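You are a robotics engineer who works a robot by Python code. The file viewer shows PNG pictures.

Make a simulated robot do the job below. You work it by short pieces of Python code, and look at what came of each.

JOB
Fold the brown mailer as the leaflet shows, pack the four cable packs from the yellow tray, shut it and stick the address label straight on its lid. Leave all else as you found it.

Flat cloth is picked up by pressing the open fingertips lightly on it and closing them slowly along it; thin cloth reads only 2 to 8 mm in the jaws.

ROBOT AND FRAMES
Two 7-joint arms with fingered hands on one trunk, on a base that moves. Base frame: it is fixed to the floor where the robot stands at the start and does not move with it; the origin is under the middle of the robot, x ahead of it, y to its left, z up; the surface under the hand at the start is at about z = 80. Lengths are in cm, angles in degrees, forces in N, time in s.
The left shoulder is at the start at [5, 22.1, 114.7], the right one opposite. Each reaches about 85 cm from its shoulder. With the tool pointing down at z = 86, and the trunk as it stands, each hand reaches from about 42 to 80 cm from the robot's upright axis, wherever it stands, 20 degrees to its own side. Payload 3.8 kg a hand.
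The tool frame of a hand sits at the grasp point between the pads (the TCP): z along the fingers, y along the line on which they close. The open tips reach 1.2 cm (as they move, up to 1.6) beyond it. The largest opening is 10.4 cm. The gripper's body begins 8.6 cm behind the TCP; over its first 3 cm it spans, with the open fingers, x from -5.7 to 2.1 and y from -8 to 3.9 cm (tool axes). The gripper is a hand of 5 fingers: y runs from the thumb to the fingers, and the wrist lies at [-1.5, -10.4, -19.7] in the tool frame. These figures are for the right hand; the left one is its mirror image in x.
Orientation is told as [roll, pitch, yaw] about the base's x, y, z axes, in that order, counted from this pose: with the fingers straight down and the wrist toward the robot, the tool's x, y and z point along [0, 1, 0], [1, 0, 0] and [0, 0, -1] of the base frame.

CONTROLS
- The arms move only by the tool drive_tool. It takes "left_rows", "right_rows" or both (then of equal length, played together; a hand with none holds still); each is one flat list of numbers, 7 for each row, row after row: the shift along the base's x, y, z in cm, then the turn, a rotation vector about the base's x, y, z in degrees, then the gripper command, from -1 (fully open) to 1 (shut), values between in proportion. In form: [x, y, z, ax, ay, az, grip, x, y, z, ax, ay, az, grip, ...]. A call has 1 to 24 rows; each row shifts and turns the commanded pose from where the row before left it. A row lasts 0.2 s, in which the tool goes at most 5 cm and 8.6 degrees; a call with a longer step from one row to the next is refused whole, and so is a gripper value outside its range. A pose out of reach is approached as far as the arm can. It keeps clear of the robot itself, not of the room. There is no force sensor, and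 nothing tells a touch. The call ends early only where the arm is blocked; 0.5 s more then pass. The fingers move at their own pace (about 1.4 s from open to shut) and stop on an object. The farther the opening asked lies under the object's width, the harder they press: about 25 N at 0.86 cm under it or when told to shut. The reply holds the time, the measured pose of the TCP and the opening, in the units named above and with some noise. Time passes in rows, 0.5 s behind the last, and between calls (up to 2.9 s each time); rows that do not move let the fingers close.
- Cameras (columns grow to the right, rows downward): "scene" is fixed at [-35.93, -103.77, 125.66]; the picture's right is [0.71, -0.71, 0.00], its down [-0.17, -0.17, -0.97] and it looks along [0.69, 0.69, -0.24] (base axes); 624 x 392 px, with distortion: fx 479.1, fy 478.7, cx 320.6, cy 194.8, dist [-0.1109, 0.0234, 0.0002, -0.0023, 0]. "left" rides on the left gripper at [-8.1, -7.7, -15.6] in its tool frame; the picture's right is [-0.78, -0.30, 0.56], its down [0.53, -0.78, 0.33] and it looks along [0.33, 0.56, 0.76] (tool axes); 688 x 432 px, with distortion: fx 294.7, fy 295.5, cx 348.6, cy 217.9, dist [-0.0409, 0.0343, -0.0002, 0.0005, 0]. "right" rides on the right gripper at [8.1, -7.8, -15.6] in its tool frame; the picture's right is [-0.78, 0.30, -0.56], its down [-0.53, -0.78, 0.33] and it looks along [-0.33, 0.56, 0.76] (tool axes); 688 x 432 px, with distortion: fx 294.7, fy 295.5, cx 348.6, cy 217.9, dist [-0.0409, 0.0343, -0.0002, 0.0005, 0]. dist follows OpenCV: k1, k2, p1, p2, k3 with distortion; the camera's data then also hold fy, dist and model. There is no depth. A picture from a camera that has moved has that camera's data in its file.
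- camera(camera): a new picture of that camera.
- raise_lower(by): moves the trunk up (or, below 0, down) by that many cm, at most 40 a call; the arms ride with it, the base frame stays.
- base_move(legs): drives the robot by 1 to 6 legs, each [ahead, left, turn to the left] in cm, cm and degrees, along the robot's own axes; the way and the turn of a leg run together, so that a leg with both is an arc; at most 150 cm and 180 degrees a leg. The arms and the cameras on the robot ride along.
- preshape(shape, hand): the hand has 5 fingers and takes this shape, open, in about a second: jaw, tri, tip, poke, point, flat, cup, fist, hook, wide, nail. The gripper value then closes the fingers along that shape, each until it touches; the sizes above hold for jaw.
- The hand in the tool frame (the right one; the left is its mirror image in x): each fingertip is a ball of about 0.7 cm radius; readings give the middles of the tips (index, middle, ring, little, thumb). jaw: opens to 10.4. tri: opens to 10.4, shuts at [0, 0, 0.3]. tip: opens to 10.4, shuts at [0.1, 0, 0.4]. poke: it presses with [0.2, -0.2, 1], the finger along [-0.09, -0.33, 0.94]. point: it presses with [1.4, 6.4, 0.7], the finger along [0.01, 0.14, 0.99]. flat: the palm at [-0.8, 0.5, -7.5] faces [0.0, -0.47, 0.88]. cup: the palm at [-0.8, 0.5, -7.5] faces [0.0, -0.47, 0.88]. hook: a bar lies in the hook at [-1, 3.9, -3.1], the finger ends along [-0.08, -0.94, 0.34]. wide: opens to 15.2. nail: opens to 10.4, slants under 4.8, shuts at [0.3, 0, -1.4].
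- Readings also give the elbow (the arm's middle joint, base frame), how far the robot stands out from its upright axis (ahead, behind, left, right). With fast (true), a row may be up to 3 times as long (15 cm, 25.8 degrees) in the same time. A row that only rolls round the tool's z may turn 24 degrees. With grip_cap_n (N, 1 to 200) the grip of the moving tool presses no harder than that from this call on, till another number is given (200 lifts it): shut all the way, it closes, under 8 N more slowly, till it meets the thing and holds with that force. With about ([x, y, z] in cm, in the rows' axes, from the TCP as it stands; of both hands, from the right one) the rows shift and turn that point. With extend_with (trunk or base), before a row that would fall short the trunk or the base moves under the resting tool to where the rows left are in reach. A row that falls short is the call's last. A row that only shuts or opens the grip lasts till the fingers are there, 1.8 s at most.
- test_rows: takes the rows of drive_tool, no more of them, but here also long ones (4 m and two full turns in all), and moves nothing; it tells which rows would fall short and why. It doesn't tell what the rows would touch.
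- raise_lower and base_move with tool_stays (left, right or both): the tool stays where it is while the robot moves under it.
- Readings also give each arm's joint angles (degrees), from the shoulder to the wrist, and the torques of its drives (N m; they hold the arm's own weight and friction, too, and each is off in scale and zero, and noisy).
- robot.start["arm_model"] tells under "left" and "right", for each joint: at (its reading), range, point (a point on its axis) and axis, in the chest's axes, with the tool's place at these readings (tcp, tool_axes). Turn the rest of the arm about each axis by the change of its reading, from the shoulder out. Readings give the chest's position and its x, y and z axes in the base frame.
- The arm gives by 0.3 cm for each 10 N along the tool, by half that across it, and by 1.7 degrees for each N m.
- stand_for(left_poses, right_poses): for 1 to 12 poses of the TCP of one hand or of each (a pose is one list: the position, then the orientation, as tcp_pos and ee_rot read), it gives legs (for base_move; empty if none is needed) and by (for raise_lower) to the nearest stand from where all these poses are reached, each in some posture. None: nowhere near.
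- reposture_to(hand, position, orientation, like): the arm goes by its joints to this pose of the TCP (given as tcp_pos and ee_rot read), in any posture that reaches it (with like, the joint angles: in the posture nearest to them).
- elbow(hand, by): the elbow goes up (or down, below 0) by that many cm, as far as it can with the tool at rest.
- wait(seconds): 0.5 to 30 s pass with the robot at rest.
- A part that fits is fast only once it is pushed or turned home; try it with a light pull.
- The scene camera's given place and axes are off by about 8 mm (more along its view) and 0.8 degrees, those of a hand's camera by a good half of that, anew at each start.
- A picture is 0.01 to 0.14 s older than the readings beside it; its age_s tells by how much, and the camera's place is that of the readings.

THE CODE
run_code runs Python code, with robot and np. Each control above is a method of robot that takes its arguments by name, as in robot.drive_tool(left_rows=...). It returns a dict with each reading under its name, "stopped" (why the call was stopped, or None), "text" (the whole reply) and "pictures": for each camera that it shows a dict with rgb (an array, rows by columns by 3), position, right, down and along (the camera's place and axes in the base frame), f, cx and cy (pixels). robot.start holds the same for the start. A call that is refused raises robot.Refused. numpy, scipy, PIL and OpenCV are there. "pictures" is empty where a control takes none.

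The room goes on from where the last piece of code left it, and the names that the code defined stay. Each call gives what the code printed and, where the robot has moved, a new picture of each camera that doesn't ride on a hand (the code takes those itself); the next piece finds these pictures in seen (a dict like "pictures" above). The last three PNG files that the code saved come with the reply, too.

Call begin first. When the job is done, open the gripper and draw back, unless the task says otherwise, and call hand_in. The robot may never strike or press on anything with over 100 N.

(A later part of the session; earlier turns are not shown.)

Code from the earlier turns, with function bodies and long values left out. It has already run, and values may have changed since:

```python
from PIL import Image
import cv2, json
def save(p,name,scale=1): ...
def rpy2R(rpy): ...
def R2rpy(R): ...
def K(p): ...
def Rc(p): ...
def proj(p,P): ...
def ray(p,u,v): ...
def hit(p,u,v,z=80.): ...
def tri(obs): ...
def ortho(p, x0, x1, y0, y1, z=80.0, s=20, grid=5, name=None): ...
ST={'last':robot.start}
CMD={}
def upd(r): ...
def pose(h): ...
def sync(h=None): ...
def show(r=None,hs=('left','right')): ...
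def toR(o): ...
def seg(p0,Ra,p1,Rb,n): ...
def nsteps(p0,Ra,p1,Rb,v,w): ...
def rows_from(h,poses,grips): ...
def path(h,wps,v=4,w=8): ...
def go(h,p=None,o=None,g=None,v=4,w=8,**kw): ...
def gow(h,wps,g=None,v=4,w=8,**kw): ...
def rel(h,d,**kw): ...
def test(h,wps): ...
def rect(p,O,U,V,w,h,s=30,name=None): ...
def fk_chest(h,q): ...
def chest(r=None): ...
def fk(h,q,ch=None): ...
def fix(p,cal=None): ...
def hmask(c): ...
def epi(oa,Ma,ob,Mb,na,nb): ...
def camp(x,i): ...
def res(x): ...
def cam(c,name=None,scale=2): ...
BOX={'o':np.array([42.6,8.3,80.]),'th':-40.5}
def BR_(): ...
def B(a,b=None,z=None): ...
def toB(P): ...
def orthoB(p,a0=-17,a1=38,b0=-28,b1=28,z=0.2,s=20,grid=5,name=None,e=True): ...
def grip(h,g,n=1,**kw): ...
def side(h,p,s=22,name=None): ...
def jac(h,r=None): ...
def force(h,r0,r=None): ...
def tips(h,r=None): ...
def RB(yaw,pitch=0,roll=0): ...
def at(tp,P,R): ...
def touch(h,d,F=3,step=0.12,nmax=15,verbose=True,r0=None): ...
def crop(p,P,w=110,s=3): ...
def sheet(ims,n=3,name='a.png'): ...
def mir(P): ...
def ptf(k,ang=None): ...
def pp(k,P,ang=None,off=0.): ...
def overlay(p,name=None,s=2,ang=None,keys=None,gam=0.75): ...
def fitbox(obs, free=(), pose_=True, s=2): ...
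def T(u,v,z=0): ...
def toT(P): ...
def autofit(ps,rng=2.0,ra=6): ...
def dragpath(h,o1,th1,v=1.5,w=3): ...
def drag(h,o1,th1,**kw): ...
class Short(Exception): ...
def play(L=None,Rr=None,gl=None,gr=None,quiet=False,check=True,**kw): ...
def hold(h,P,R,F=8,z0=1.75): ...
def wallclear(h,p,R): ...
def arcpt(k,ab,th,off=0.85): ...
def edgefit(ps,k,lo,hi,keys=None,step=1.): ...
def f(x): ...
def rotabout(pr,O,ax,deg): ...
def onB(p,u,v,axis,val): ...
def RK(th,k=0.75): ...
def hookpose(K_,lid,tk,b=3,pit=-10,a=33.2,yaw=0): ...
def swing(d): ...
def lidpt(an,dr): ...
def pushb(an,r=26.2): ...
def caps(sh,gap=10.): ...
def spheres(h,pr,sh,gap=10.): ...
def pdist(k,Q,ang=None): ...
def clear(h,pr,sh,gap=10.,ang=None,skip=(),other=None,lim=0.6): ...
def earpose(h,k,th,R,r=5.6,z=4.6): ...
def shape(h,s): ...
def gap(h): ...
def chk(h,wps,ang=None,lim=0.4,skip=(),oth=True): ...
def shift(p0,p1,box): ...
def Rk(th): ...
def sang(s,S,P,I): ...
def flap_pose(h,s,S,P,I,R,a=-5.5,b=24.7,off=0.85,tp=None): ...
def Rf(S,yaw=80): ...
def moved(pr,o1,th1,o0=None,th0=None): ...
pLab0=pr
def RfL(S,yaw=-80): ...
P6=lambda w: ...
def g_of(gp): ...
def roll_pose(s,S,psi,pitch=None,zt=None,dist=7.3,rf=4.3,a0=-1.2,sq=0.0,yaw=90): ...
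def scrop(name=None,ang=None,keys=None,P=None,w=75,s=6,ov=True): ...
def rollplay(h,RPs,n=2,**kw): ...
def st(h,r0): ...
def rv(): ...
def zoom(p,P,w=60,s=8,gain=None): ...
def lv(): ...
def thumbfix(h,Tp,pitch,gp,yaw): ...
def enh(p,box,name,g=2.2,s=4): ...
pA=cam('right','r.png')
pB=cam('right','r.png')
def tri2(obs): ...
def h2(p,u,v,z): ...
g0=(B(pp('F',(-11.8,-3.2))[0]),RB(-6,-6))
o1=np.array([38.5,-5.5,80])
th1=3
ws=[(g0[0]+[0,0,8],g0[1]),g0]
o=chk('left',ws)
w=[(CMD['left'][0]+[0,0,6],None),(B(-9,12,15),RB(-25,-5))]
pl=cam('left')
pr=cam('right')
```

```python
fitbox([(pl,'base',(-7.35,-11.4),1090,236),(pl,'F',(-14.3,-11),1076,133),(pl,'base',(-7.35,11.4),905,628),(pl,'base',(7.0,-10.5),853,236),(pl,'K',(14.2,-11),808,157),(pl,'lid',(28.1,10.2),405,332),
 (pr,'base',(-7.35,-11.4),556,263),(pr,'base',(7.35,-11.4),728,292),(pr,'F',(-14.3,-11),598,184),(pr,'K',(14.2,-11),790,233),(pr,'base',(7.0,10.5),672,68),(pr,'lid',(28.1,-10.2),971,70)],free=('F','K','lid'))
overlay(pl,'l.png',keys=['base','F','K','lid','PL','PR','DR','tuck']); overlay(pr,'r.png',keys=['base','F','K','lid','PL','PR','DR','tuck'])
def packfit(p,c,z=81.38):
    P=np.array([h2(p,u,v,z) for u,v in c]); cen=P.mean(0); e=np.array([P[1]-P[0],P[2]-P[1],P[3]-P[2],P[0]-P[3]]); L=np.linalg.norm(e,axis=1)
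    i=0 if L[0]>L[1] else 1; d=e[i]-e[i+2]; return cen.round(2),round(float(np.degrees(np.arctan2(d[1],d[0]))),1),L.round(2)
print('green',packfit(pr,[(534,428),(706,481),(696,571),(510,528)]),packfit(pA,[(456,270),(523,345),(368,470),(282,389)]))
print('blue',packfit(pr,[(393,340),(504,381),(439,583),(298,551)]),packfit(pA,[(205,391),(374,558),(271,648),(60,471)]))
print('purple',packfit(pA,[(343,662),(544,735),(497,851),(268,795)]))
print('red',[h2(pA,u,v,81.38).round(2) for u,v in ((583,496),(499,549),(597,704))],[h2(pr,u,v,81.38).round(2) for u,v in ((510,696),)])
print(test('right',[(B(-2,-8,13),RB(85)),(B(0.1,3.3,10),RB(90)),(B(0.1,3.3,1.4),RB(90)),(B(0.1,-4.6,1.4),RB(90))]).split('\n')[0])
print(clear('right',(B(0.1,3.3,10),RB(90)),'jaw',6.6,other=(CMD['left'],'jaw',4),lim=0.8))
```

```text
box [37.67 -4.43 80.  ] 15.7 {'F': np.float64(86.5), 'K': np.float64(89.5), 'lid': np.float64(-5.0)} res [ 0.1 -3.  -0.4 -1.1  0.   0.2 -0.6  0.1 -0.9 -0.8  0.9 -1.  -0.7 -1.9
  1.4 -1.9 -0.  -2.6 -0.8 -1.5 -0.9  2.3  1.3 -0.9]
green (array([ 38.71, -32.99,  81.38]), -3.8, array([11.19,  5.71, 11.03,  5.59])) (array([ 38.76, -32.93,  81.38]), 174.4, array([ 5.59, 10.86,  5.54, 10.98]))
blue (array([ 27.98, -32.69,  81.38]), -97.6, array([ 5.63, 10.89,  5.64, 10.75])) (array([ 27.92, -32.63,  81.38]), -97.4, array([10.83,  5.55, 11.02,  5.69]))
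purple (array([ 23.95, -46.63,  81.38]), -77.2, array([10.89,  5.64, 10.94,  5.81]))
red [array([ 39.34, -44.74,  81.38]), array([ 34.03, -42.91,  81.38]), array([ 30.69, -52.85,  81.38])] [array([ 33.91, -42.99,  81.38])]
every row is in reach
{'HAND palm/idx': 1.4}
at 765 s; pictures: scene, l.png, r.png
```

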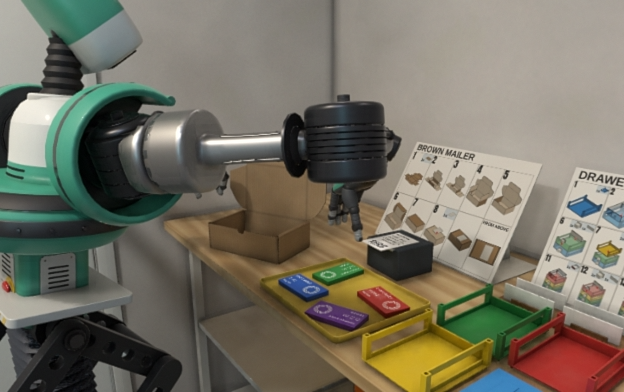

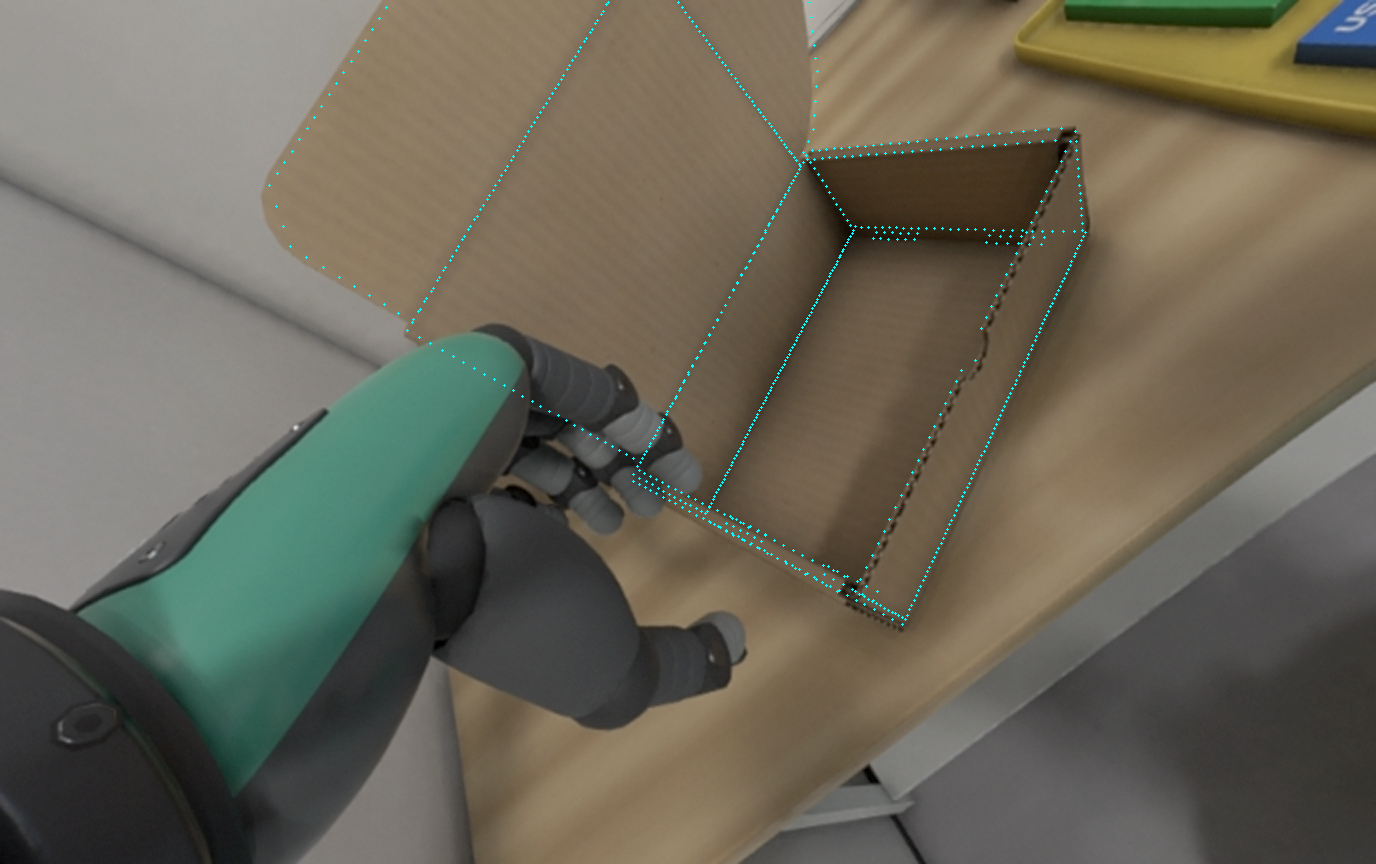

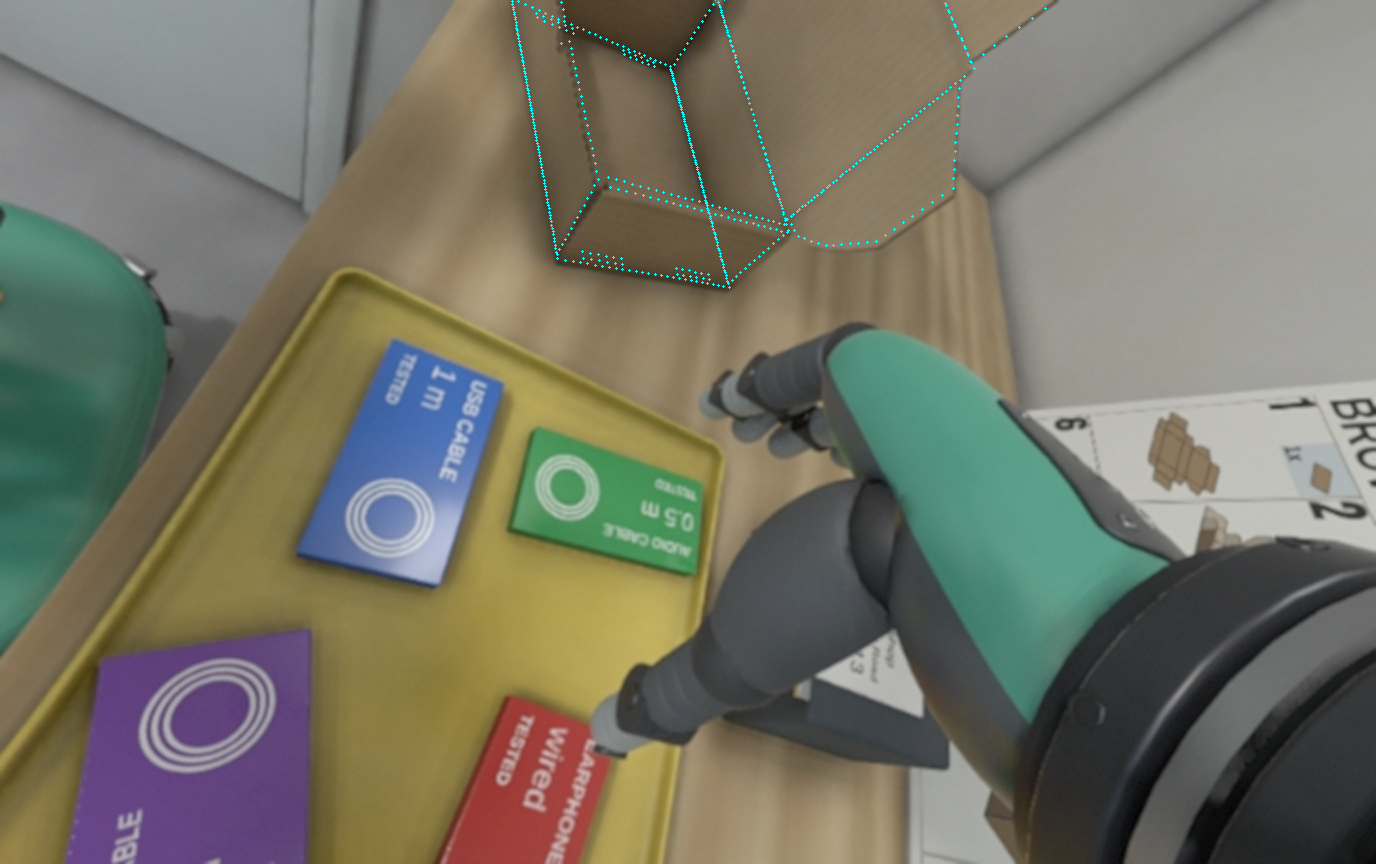

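```python
r=upd(robot.elbow(hand='left',by=-14)); sync('left'); print(toT(np.array(r['left_elbow'])).round(1))
w=[(B(-6,19,16),RB(-45,-8))]; chk('left',w); print(test('left',w).split('\n')[0]); gow('left',w,v=3); print(toT(np.array(ST['last']['left_elbow'])).round(1))
PK={'green':((38.74,-32.96),85.3),'blue':((27.95,-32.66),-7.5),'purple':((23.95,-46.63),12.8),'red':((35.0,-48.8),-18.6)}
def pkpose(n,z):
    c,y=PK[n]; R=rpy2R([0,0,y]); return np.array([*c,z])+0.8*R[:,0],R
grip('right',g_of(7.1))
gow('right',[pkpose('green',90),pkpose('green',83.2)],v=3)
p=cam('right','r.png'); print(tips('right').round(2))
ortho(p,28,48,-42,-24,z=81.38,s=30,name='a.png')
```

```text
[-34.6  21.9  19.3]
  clear left {}
every row is in reach
t 768.2 stopped None
  left [26.8, 12.32, 95.98] [0.0, -8.1, -29.4] gap 4.12 err [ 0.04  0.08 -0.02] q [11.0, 58.7, 8.5, 123.7, 73.9, -71.3, -6.8] elb [-12.53, 28.92, 100.44]
[-40.2  23.1  20.4]
grip right -0.37999999999999995 gap 7.12 [[0.66, 4.39, 0.39], [-1.08, 4.36, 0.35], [-2.65, 4.42, 0.13], [-4.28, 4.5, -1.36], [-0.05, -4.23, 0.35]]
t 771.1 stopped None
  right [37.8, -32.95, 83.06] [0.4, -0.1, 85.4] gap 7.24 err [-0.14 -0.06 -0.14] q [98.6, 50.4, -111.2, 82.7, 129.8, -49.5, -67.9] elb [12.26, -59.73, 114.23]
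[[ 37.51 -28.64  82.69]
 [ 39.27 -28.77  82.67]
 [ 40.79 -28.76  82.92]
 [ 42.44 -28.81  84.4 ]
 [ 37.47 -37.35  82.74]]
at 771 s; pictures: scene, r.png, a.png
```

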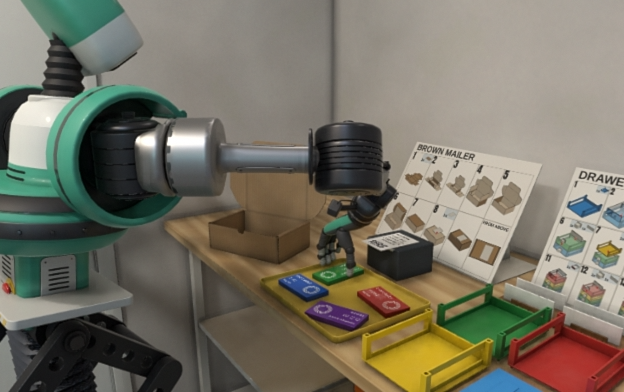

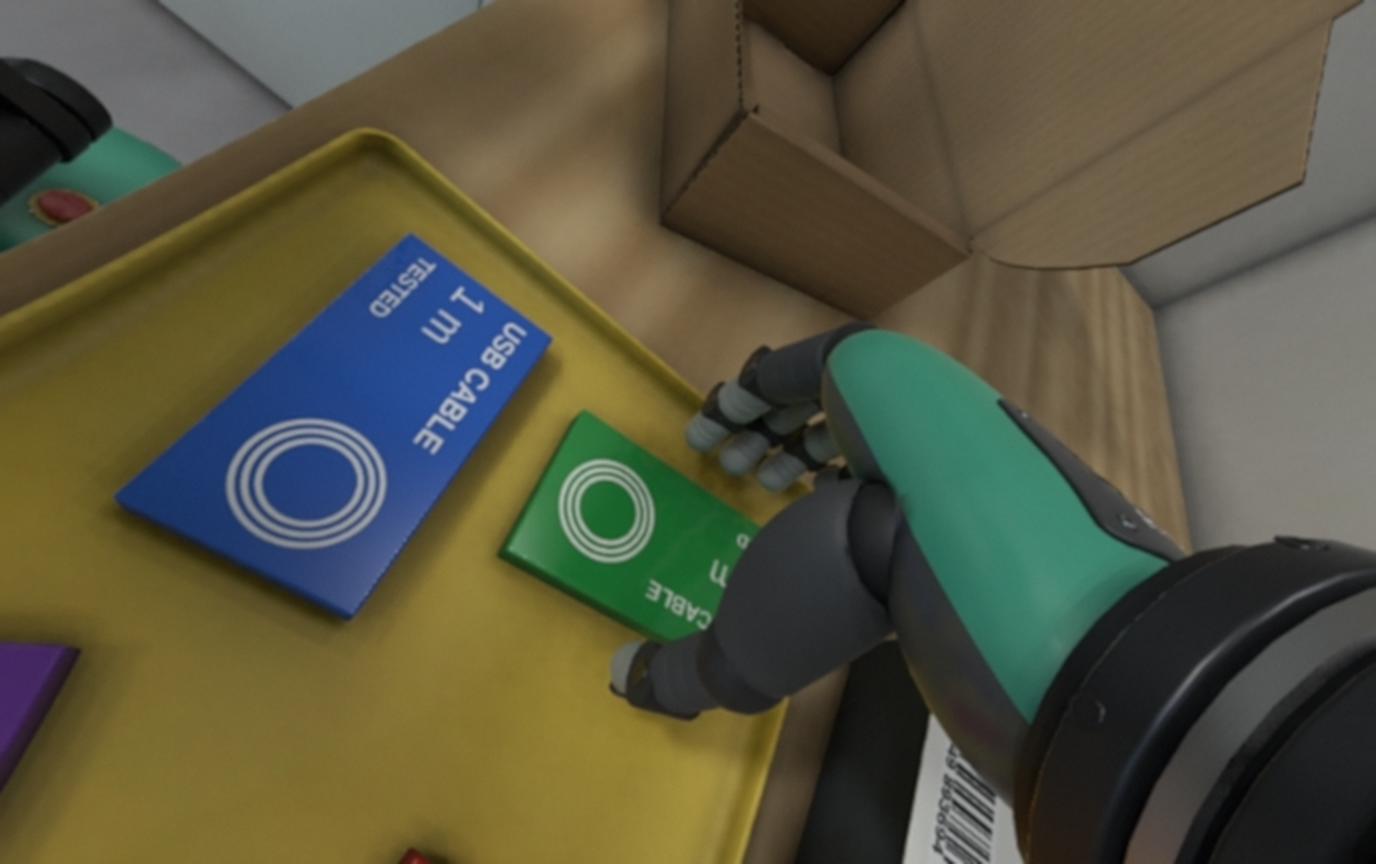

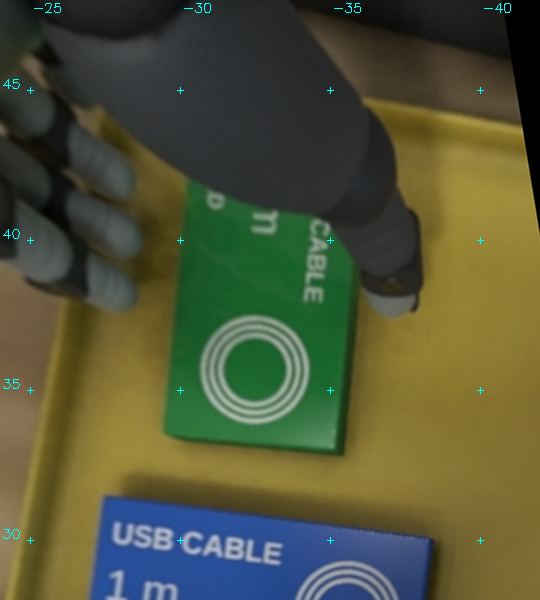

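```python
def pickdown(n,cap=14):
    go('right',*pkpose(n,81.9),v=1.5,quiet=True); r0=ST['last']
    touch('right',[0,0,-1],F=1.5,step=0.15,nmax=5,verbose=False,r0=r0)
    print('z',CMD['right'][0][2].round(2),ST['last']['right_tcp_pos'],force('right',r0).round(1),tips('right')[[0,1,2,4],2].round(2))
    if force('right',r0)[2]>1.5: rel('right',[0,0,0.12],quiet=True)
    zg=ST['last']['right_tcp_pos'][2]
    grip('right',g_of(4.2),grip_cap_n=cap)
    gow('right',[(CMD['right'][0]+[0,0,1],None),(CMD['right'][0]+[0,0,4],None)],v=1.2,quiet=True); print('gap',gap('right'))
    return zg
zg=pickdown('green')
cam('right','r.png'); scrop('s.png',P=np.array([38,-33,84.]),ov=False,w=55,s=8)
```

```text
z 81.6 [37.99, -33.03, 81.6] [-0.6 -0.5  1.8] [81.21 81.2  81.45 81.3 ]
grip right 0.18181818181818174 gap 5.25 [[0.62, 3.51, 0.36], [-1.09, 3.43, 0.36], [-2.76, 3.41, -0.11], [-4.27, 3.21, -1.22], [0.11, -3.27, 0.35]]
gap 5.09
at 776 s; pictures: scene, r.png, s.png
```

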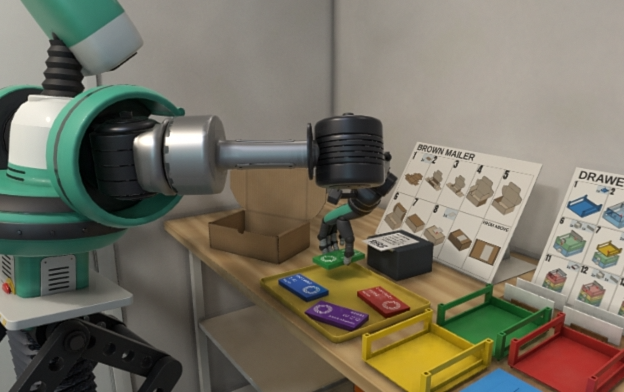

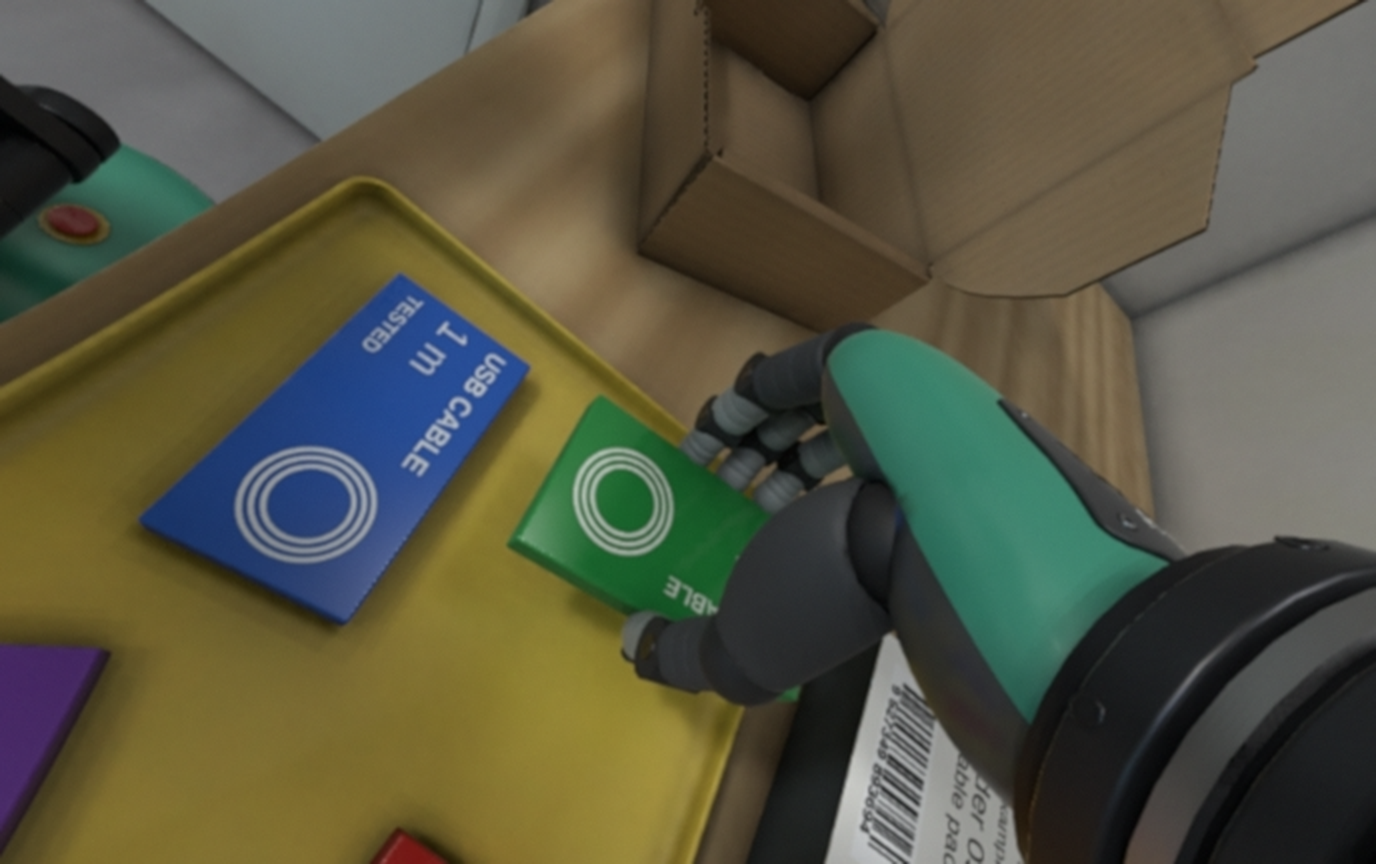

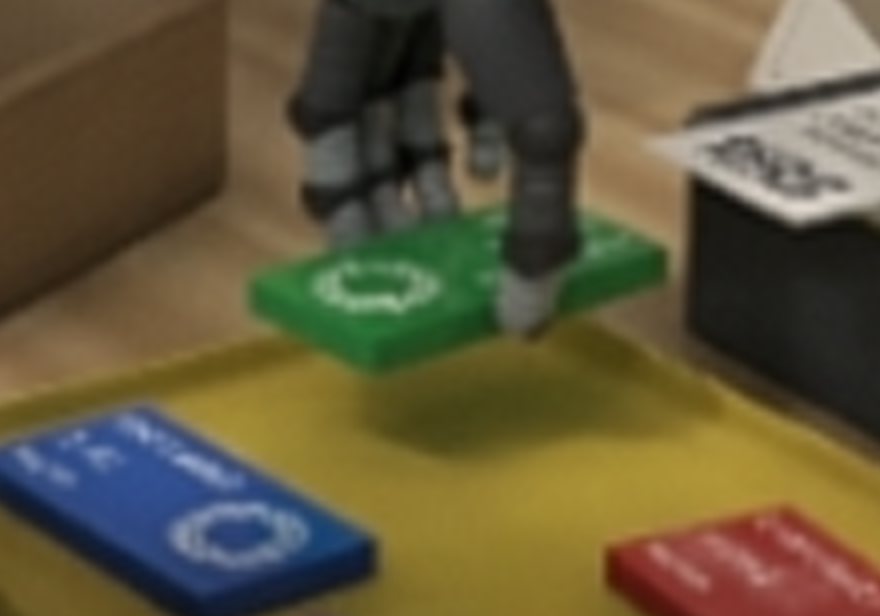

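```python
def carry(b,z,a=-0.2):
    p=CMD['right'][0]; R=CMD['right'][1]
    w=[(np.array([min(p[0],35),p[1],p[2]+1]),R),(np.array([min(p[0],34),p[1],91.8]),R),(B(-4,-20,11.8),RB(80)),(B(-2,min(b,-4),11.5),RB(90)),(B(a,b,10.5),RB(90)),(B(a,b,z),RB(90))]
    o=chk('right',w); assert min([v for k,v in o.items() if 'HAND' not in k],default=1)>-0.05
    gow('right',w[:-1],v=3,w=7,quiet=True); gow('right',w[-1:],v=1.5)
carry(3.3,3.0)
pr=cam('right'); overlay(pr,'r.png',keys=['base']); pl=cam('left'); overlay(pl,'l.png',keys=['base'])
```

```text
clear right {}
t 780.9 stopped None
  right [36.56, -1.47, 82.98] [0.0, -0.3, 105.6] gap 5.11 err [-0.03 -0.16 -0.02] q [88.6, -2.8, -98.2, 41.4, 124.8, -59.9, -69.0] elb [17.82, -33.94, 109.75]
at 781 s; pictures: scene, r.png, l.png
```

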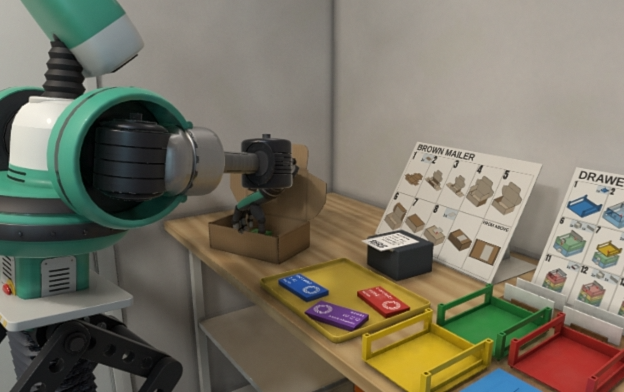

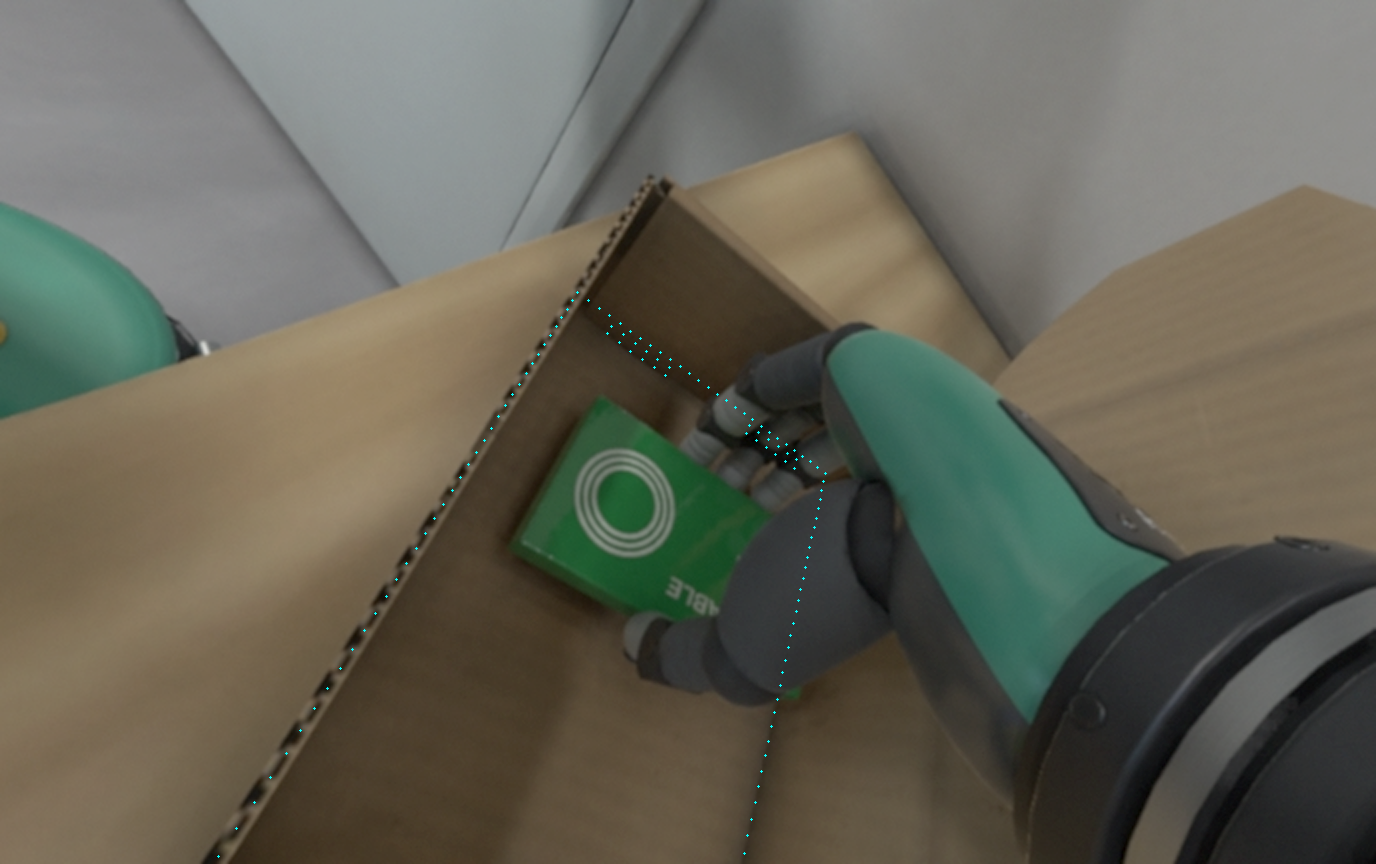

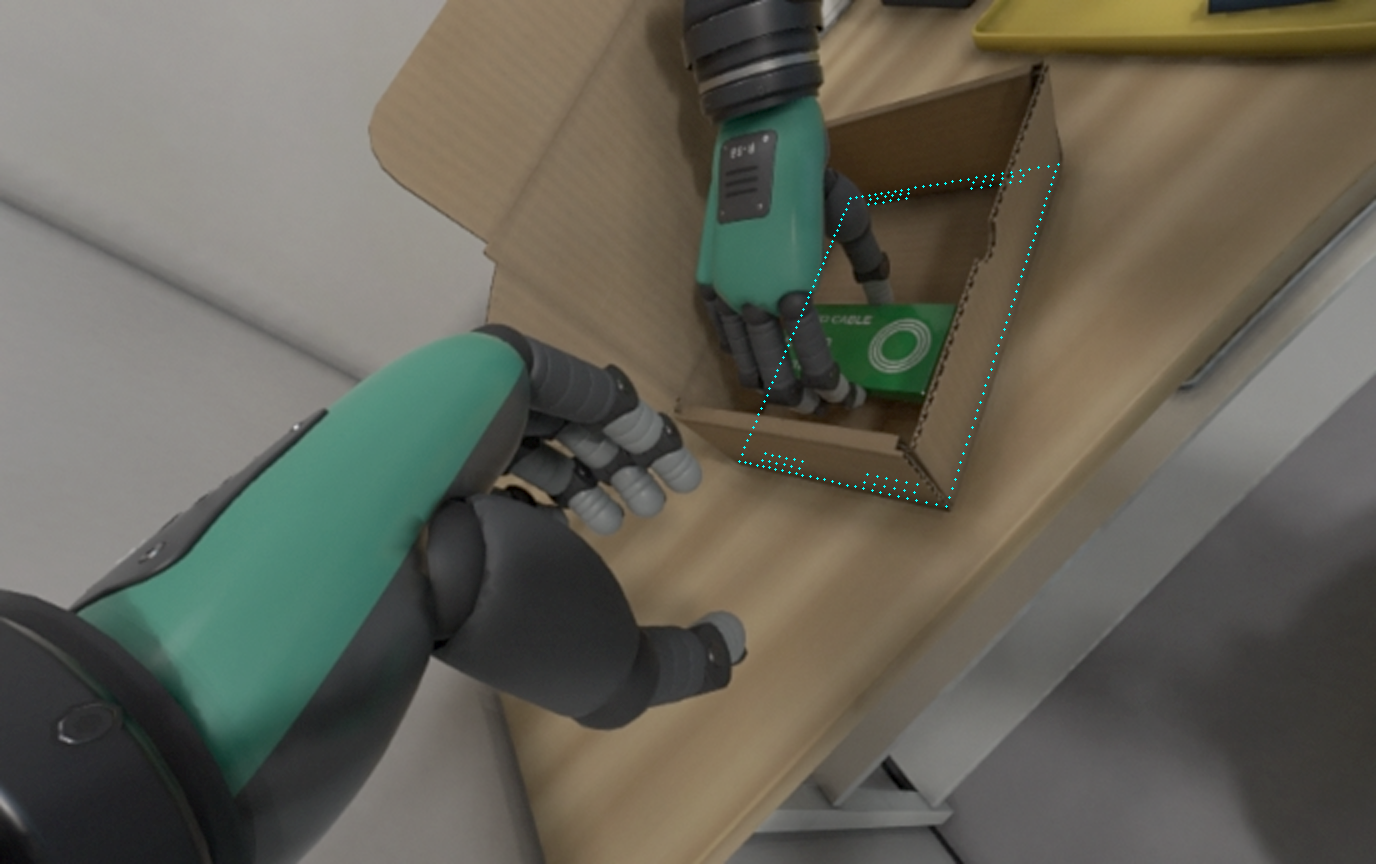

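```python
def place(z):
    p=CMD['right'][0].copy(); p[2]=80+z+0.35; go('right',p,None,v=1,quiet=True); r0=ST['last']
    touch('right',[0,0,-1],F=2.5,step=0.15,nmax=4,verbose=False,r0=r0); print('down',toB(ST['last']['right_tcp_pos']).round(2),force('right',r0).round(1))
    grip('right',g_of(6.5))
    p=toB(CMD['right'][0])
    gow('right',[(B(p[0],p[1],p[2]+2),None),(B(p[0]-1,p[1],11.5),None),(B(-4,-20,12),RB(75))],v=3,quiet=True)
place(zg-80.25+0.25)
for n in ('red','blue','purple'): print(n,test('right',[(np.array([34,-34,93.]),rpy2R([0,0,45])),pkpose(n,90),pkpose(n,81.4),pkpose(n,92)]).split('\n')[0])
pl=cam('left'); overlay(pl,'l.png',keys=['base'])
```

```text
down [-0.24  3.25  1.5 ] [-0.  -0.7  3.6]
grip right -0.26 gap 6.91 [[0.63, 4.05, 0.44], [-1.18, 4.4, 0.33], [-2.77, 3.96, 0.04], [-4.35, 4.3, -1.15], [-0.04, -4.32, 0.32]]
red every row is in reach
blue every row is in reach
purple every row is in reach
at 788 s; pictures: scene, l.png
```

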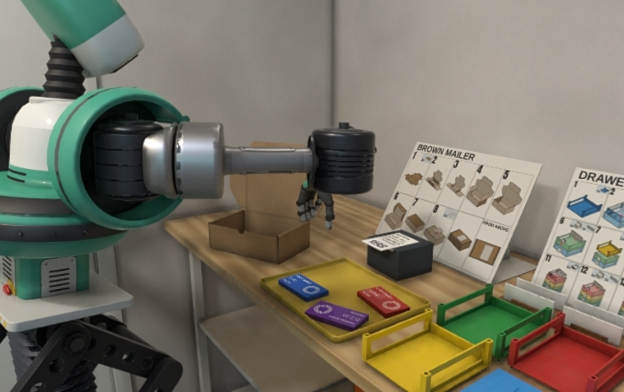

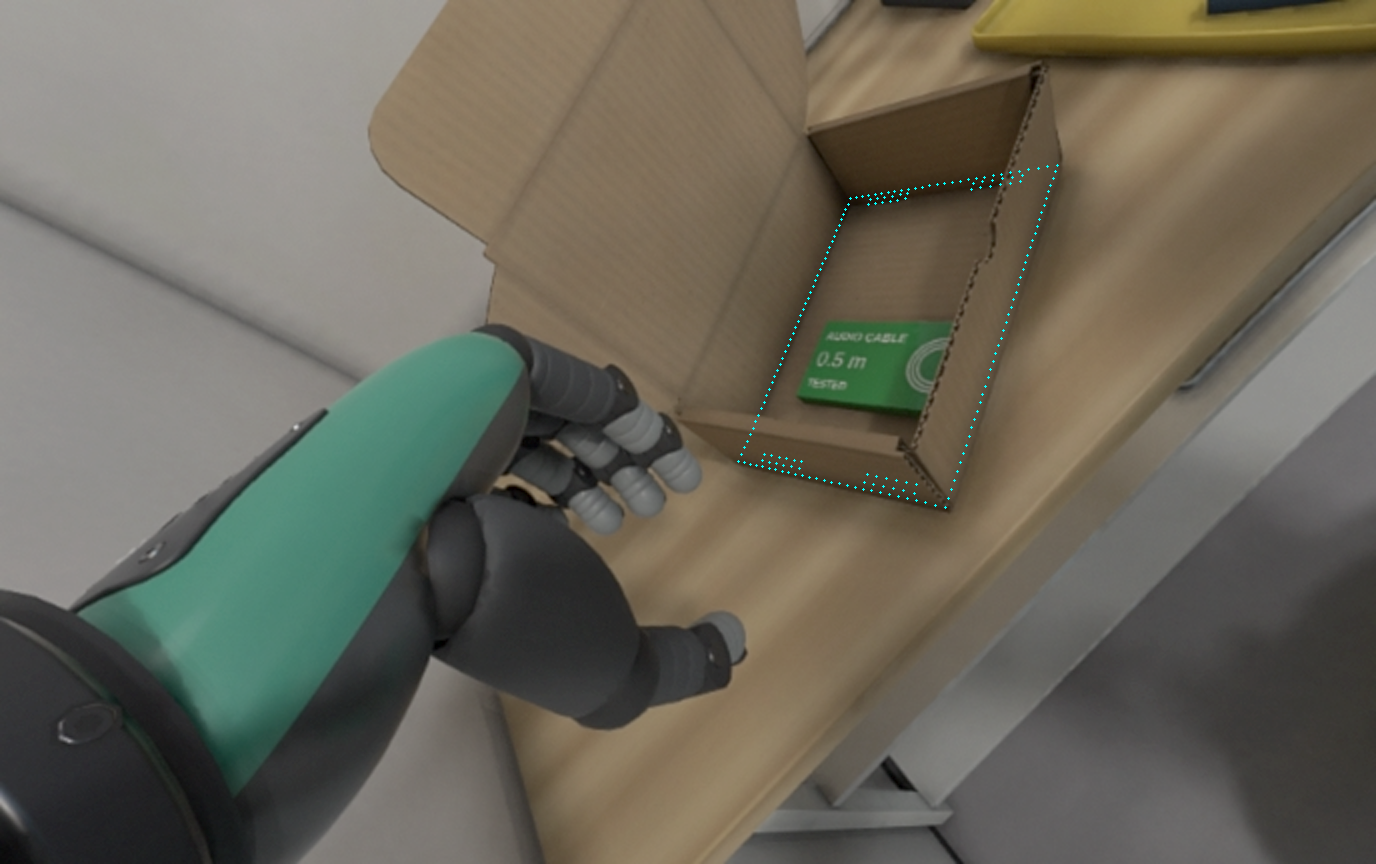

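```python
def approach(n):
    grip('right',g_of(7.1))
    gow('right',[(np.array([34,-34,93.]),rpy2R([0,0,45])),pkpose(n,90),pkpose(n,83.2)],v=3.5)
    p=cam('right'); c,y=PK[n]; R=rpy2R([0,0,y]); im=cv2.resize(p['rgb'],None,fx=2,fy=2,interpolation=cv2.INTER_CUBIC)
    Q=np.array([[*c,81.38]])+np.array([[sx*5.45,sy*2.82,0] for sx,sy in ((1,1),(1,-1),(-1,-1),(-1,1),(1,1))])@R.T
    for i in range(4):
        for u,v in (proj(p,np.linspace(Q[i],Q[i+1],15))+.5)*2-.5: cv2.circle(im,(int(u),int(v)),1,(0,255,255),-1)
    Image.fromarray(im).save('r.png')
approach('blue')
```

```text
grip right -0.37999999999999995 gap 7.13 [[0.6, 4.33, 0.43], [-1.09, 4.27, 0.39], [-2.82, 4.28, 0.07], [-4.21, 4.3, -1.33], [-0.04, -4.29, 0.27]]
t 792.2 stopped None
  right [28.01, -32.0, 83.04] [0.1, -0.1, -7.5] gap 7.17 err [-0.04 -0.13 -0.16] q [96.4, 58.8, -111.4, 131.6, 35.1, -75.7, 98.4] elb [9.2, -62.56, 112.9]
at 792 s; pictures: scene, r.png
```

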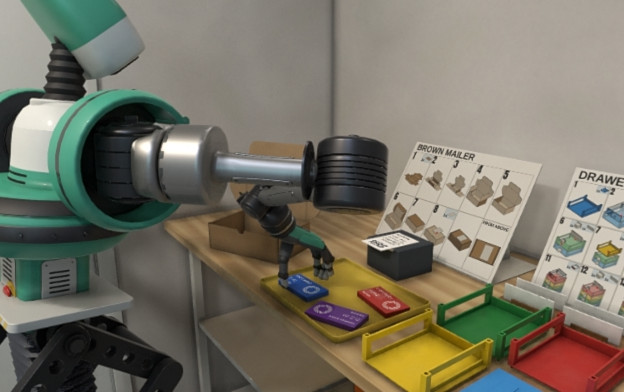

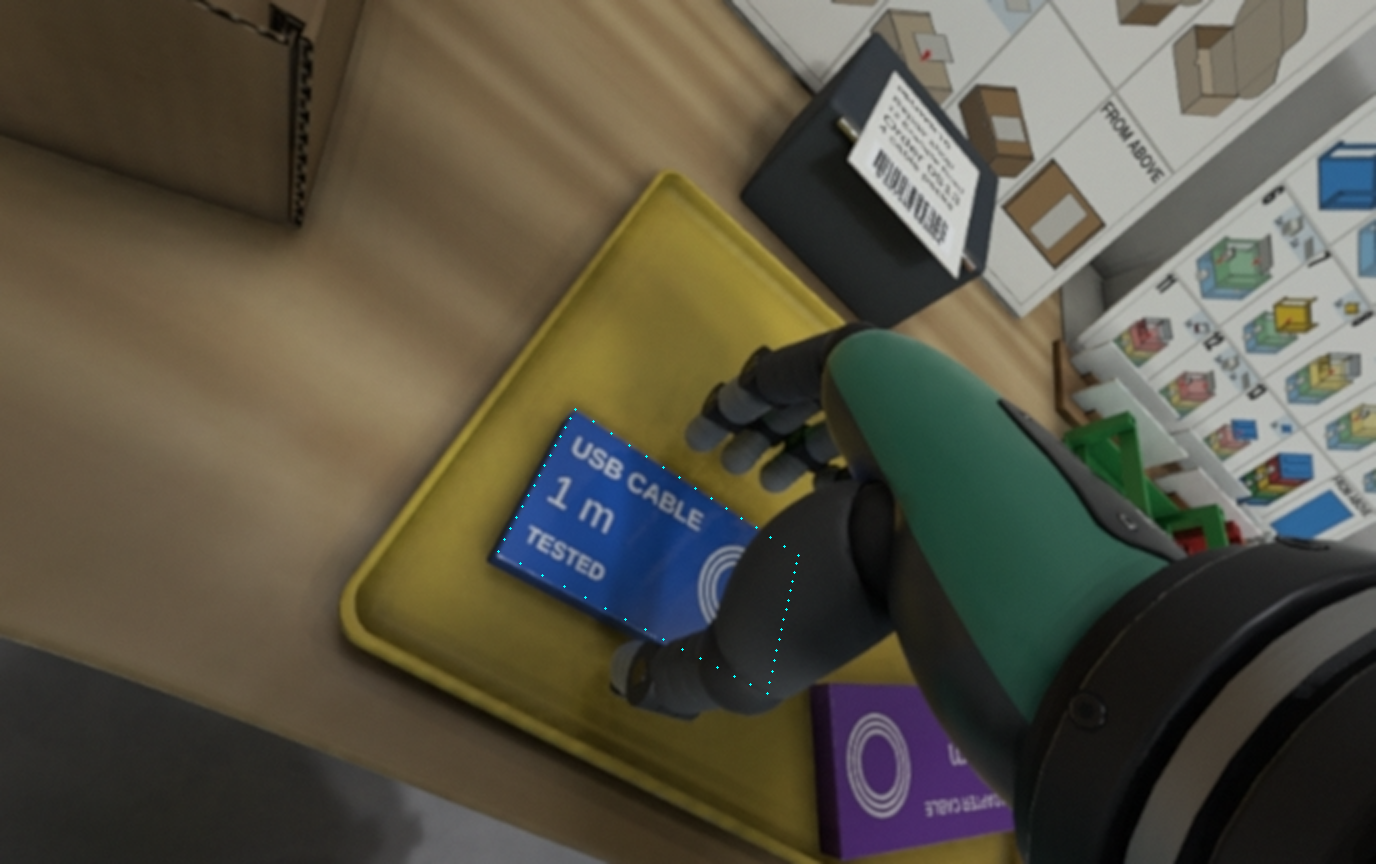

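```python
def pickdown(n,cap=14):
    go('right',*pkpose(n,81.9),v=1.5,quiet=True); r0=ST['last']
    touch('right',[0,0,-1],F=2.5,step=0.13,nmax=4,verbose=False,r0=r0)
    print('z',CMD['right'][0][2].round(2),ST['last']['right_tcp_pos'],force('right',r0).round(1),tips('right')[[0,1,2,4],2].round(2))
    if force('right',r0)[2]>2.5: rel('right',[0,0,0.1],quiet=True)
    zg=ST['last']['right_tcp_pos'][2]
    grip('right',g_of(4.2),grip_cap_n=cap)
    gow('right',[(CMD['right'][0]+[0,0,1],None),(CMD['right'][0]+[0,0,4],None)],v=1.2,quiet=True); print('gap',gap('right'))
    assert 4.7<gap('right')<5.9
    return zg
def carry(b,z,a=-0.2):
    p=CMD['right'][0]; R=CMD['right'][1]
    w=[(np.array([min(p[0]+3,35),p[1],p[2]+3]),R),(np.array([34,-32,91.8]),rpy2R([0,0,50])),(B(-4,-20,11.8),RB(80)),(B(-2,min(b,-4),11.5),RB(90)),(B(a,b,10.5),RB(90)),(B(a,b,z),RB(90))]
    o=chk('right',w); assert min([v for k,v in o.items() if 'HAND' not in k],default=1)>-0.05
    gow('right',w[:-1],v=3,w=7,quiet=True); gow('right',w[-1:],v=1.5)
zg=pickdown('blue'); carry(-4.6,3.0)
pr=cam('right'); overlay(pr,'r.png',keys=['base']); pl=cam('left'); overlay(pl,'l.png',keys=['base'])
```

```text
z 81.38 [28.08, -31.92, 81.54] [-0.4 -0.7  5. ] [81.15 81.19 81.5  81.26]
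grip right 0.18181818181818174 gap 5.64 [[0.52, 3.38, 0.38], [-1.14, 3.29, 0.46], [-2.84, 3.35, 0.01], [-4.25, 3.33, -1.23], [0.04, -3.7, 0.34]]
gap 5.07
  clear right {}
t 804.6 stopped None
  right [38.81, -8.86, 82.94] [-0.1, -0.3, 105.6] gap 5.02 err [ 0.09  0.06 -0.06] q [87.0, 8.9, -93.5, 49.1, 121.0, -63.0, -71.8] elb [18.51, -39.52, 109.3]
at 805 s; pictures: scene, r.png, l.png
```

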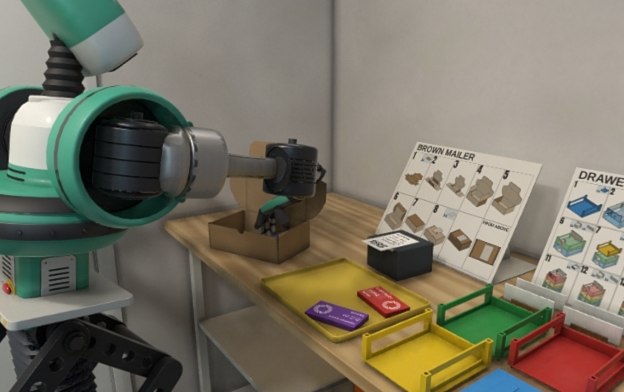

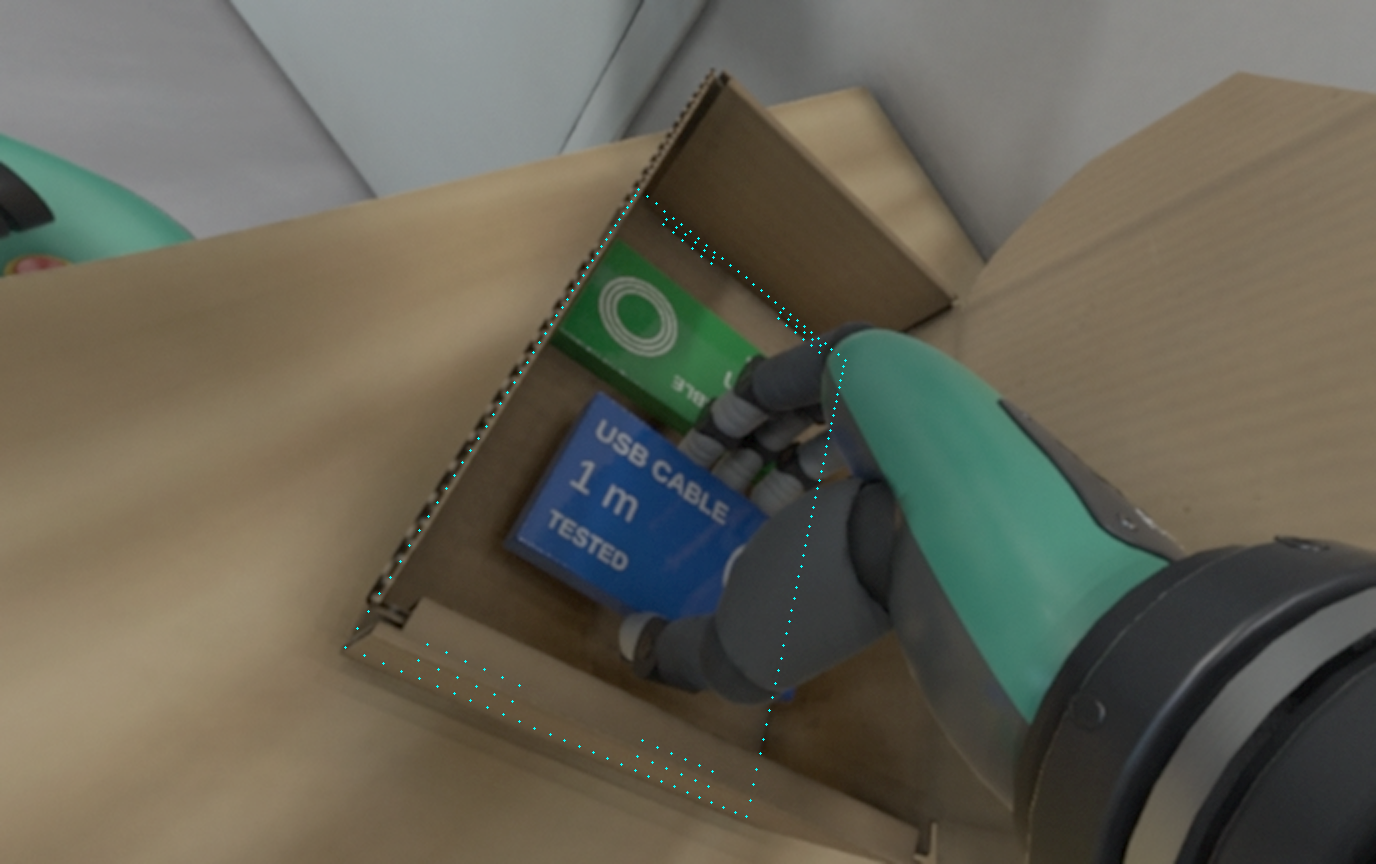

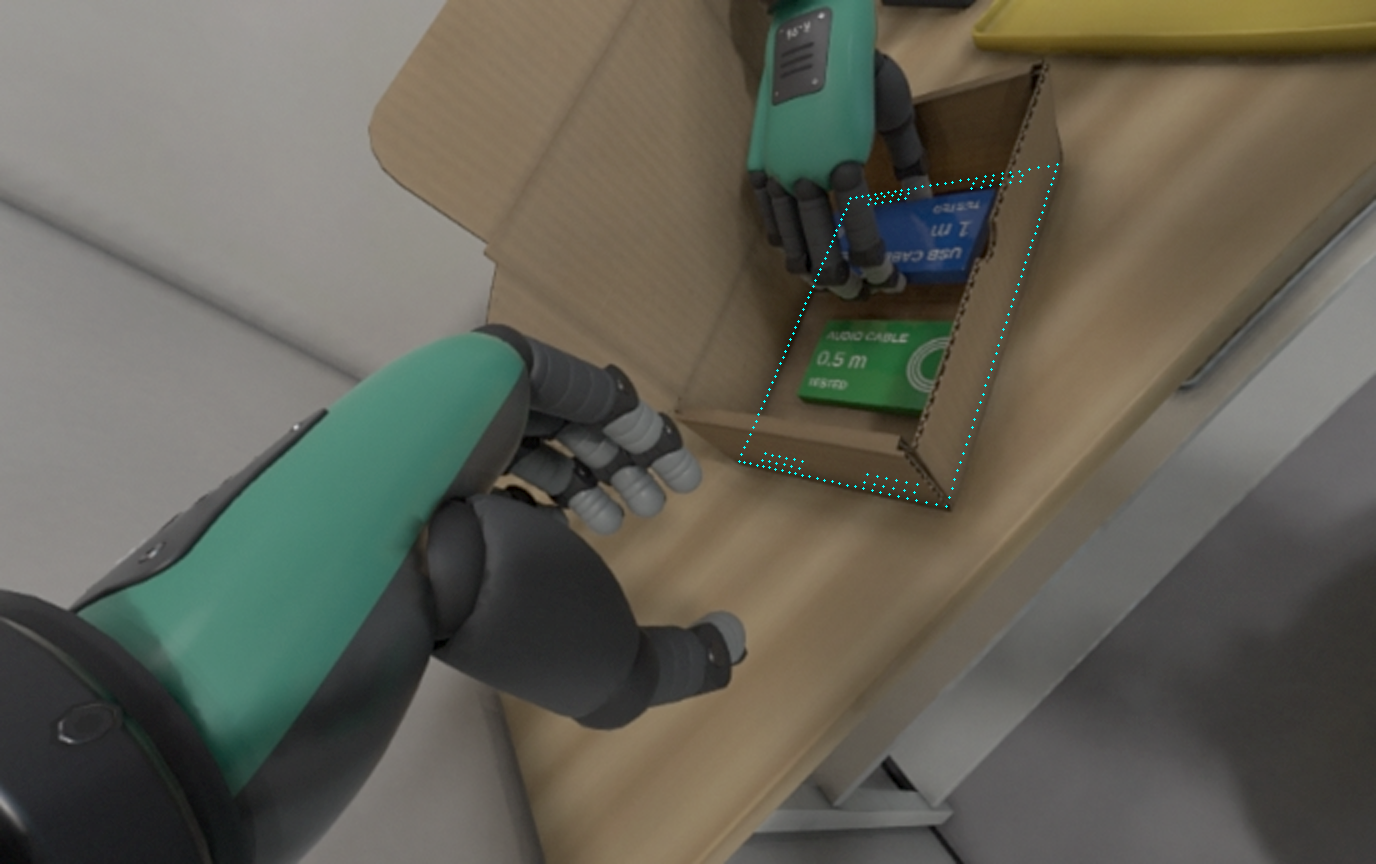

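```python
place(1.5); approach('red'); overlay(cam('left'),'l.png',keys=['base'])
```

```text
down [-0.11 -4.72  1.58] [-0.8 -1.4  4.3]
grip right -0.26 gap 6.74 [[0.53, 3.85, 0.42], [-1.12, 3.99, 0.38], [-2.69, 3.99, -0.11], [-4.21, 4.19, -1.29], [-0.02, -3.99, 0.35]]
grip right -0.37999999999999995 gap 7.05 [[0.58, 4.29, 0.44], [-1.09, 4.27, 0.37], [-2.76, 4.35, -0.06], [-4.31, 4.45, -1.29], [0.02, -4.43, 0.25]]
t 815.8 stopped None
  right [35.43, -48.24, 83.03] [0.2, 0.1, -18.5] gap 7.07 err [ 0.17 -0.2  -0.17] q [100.7, 75.5, -113.8, 116.8, 41.6, -60.5, 82.9] elb [2.11, -67.28, 114.23]
at 816 s; pictures: scene, r.png, l.png
```

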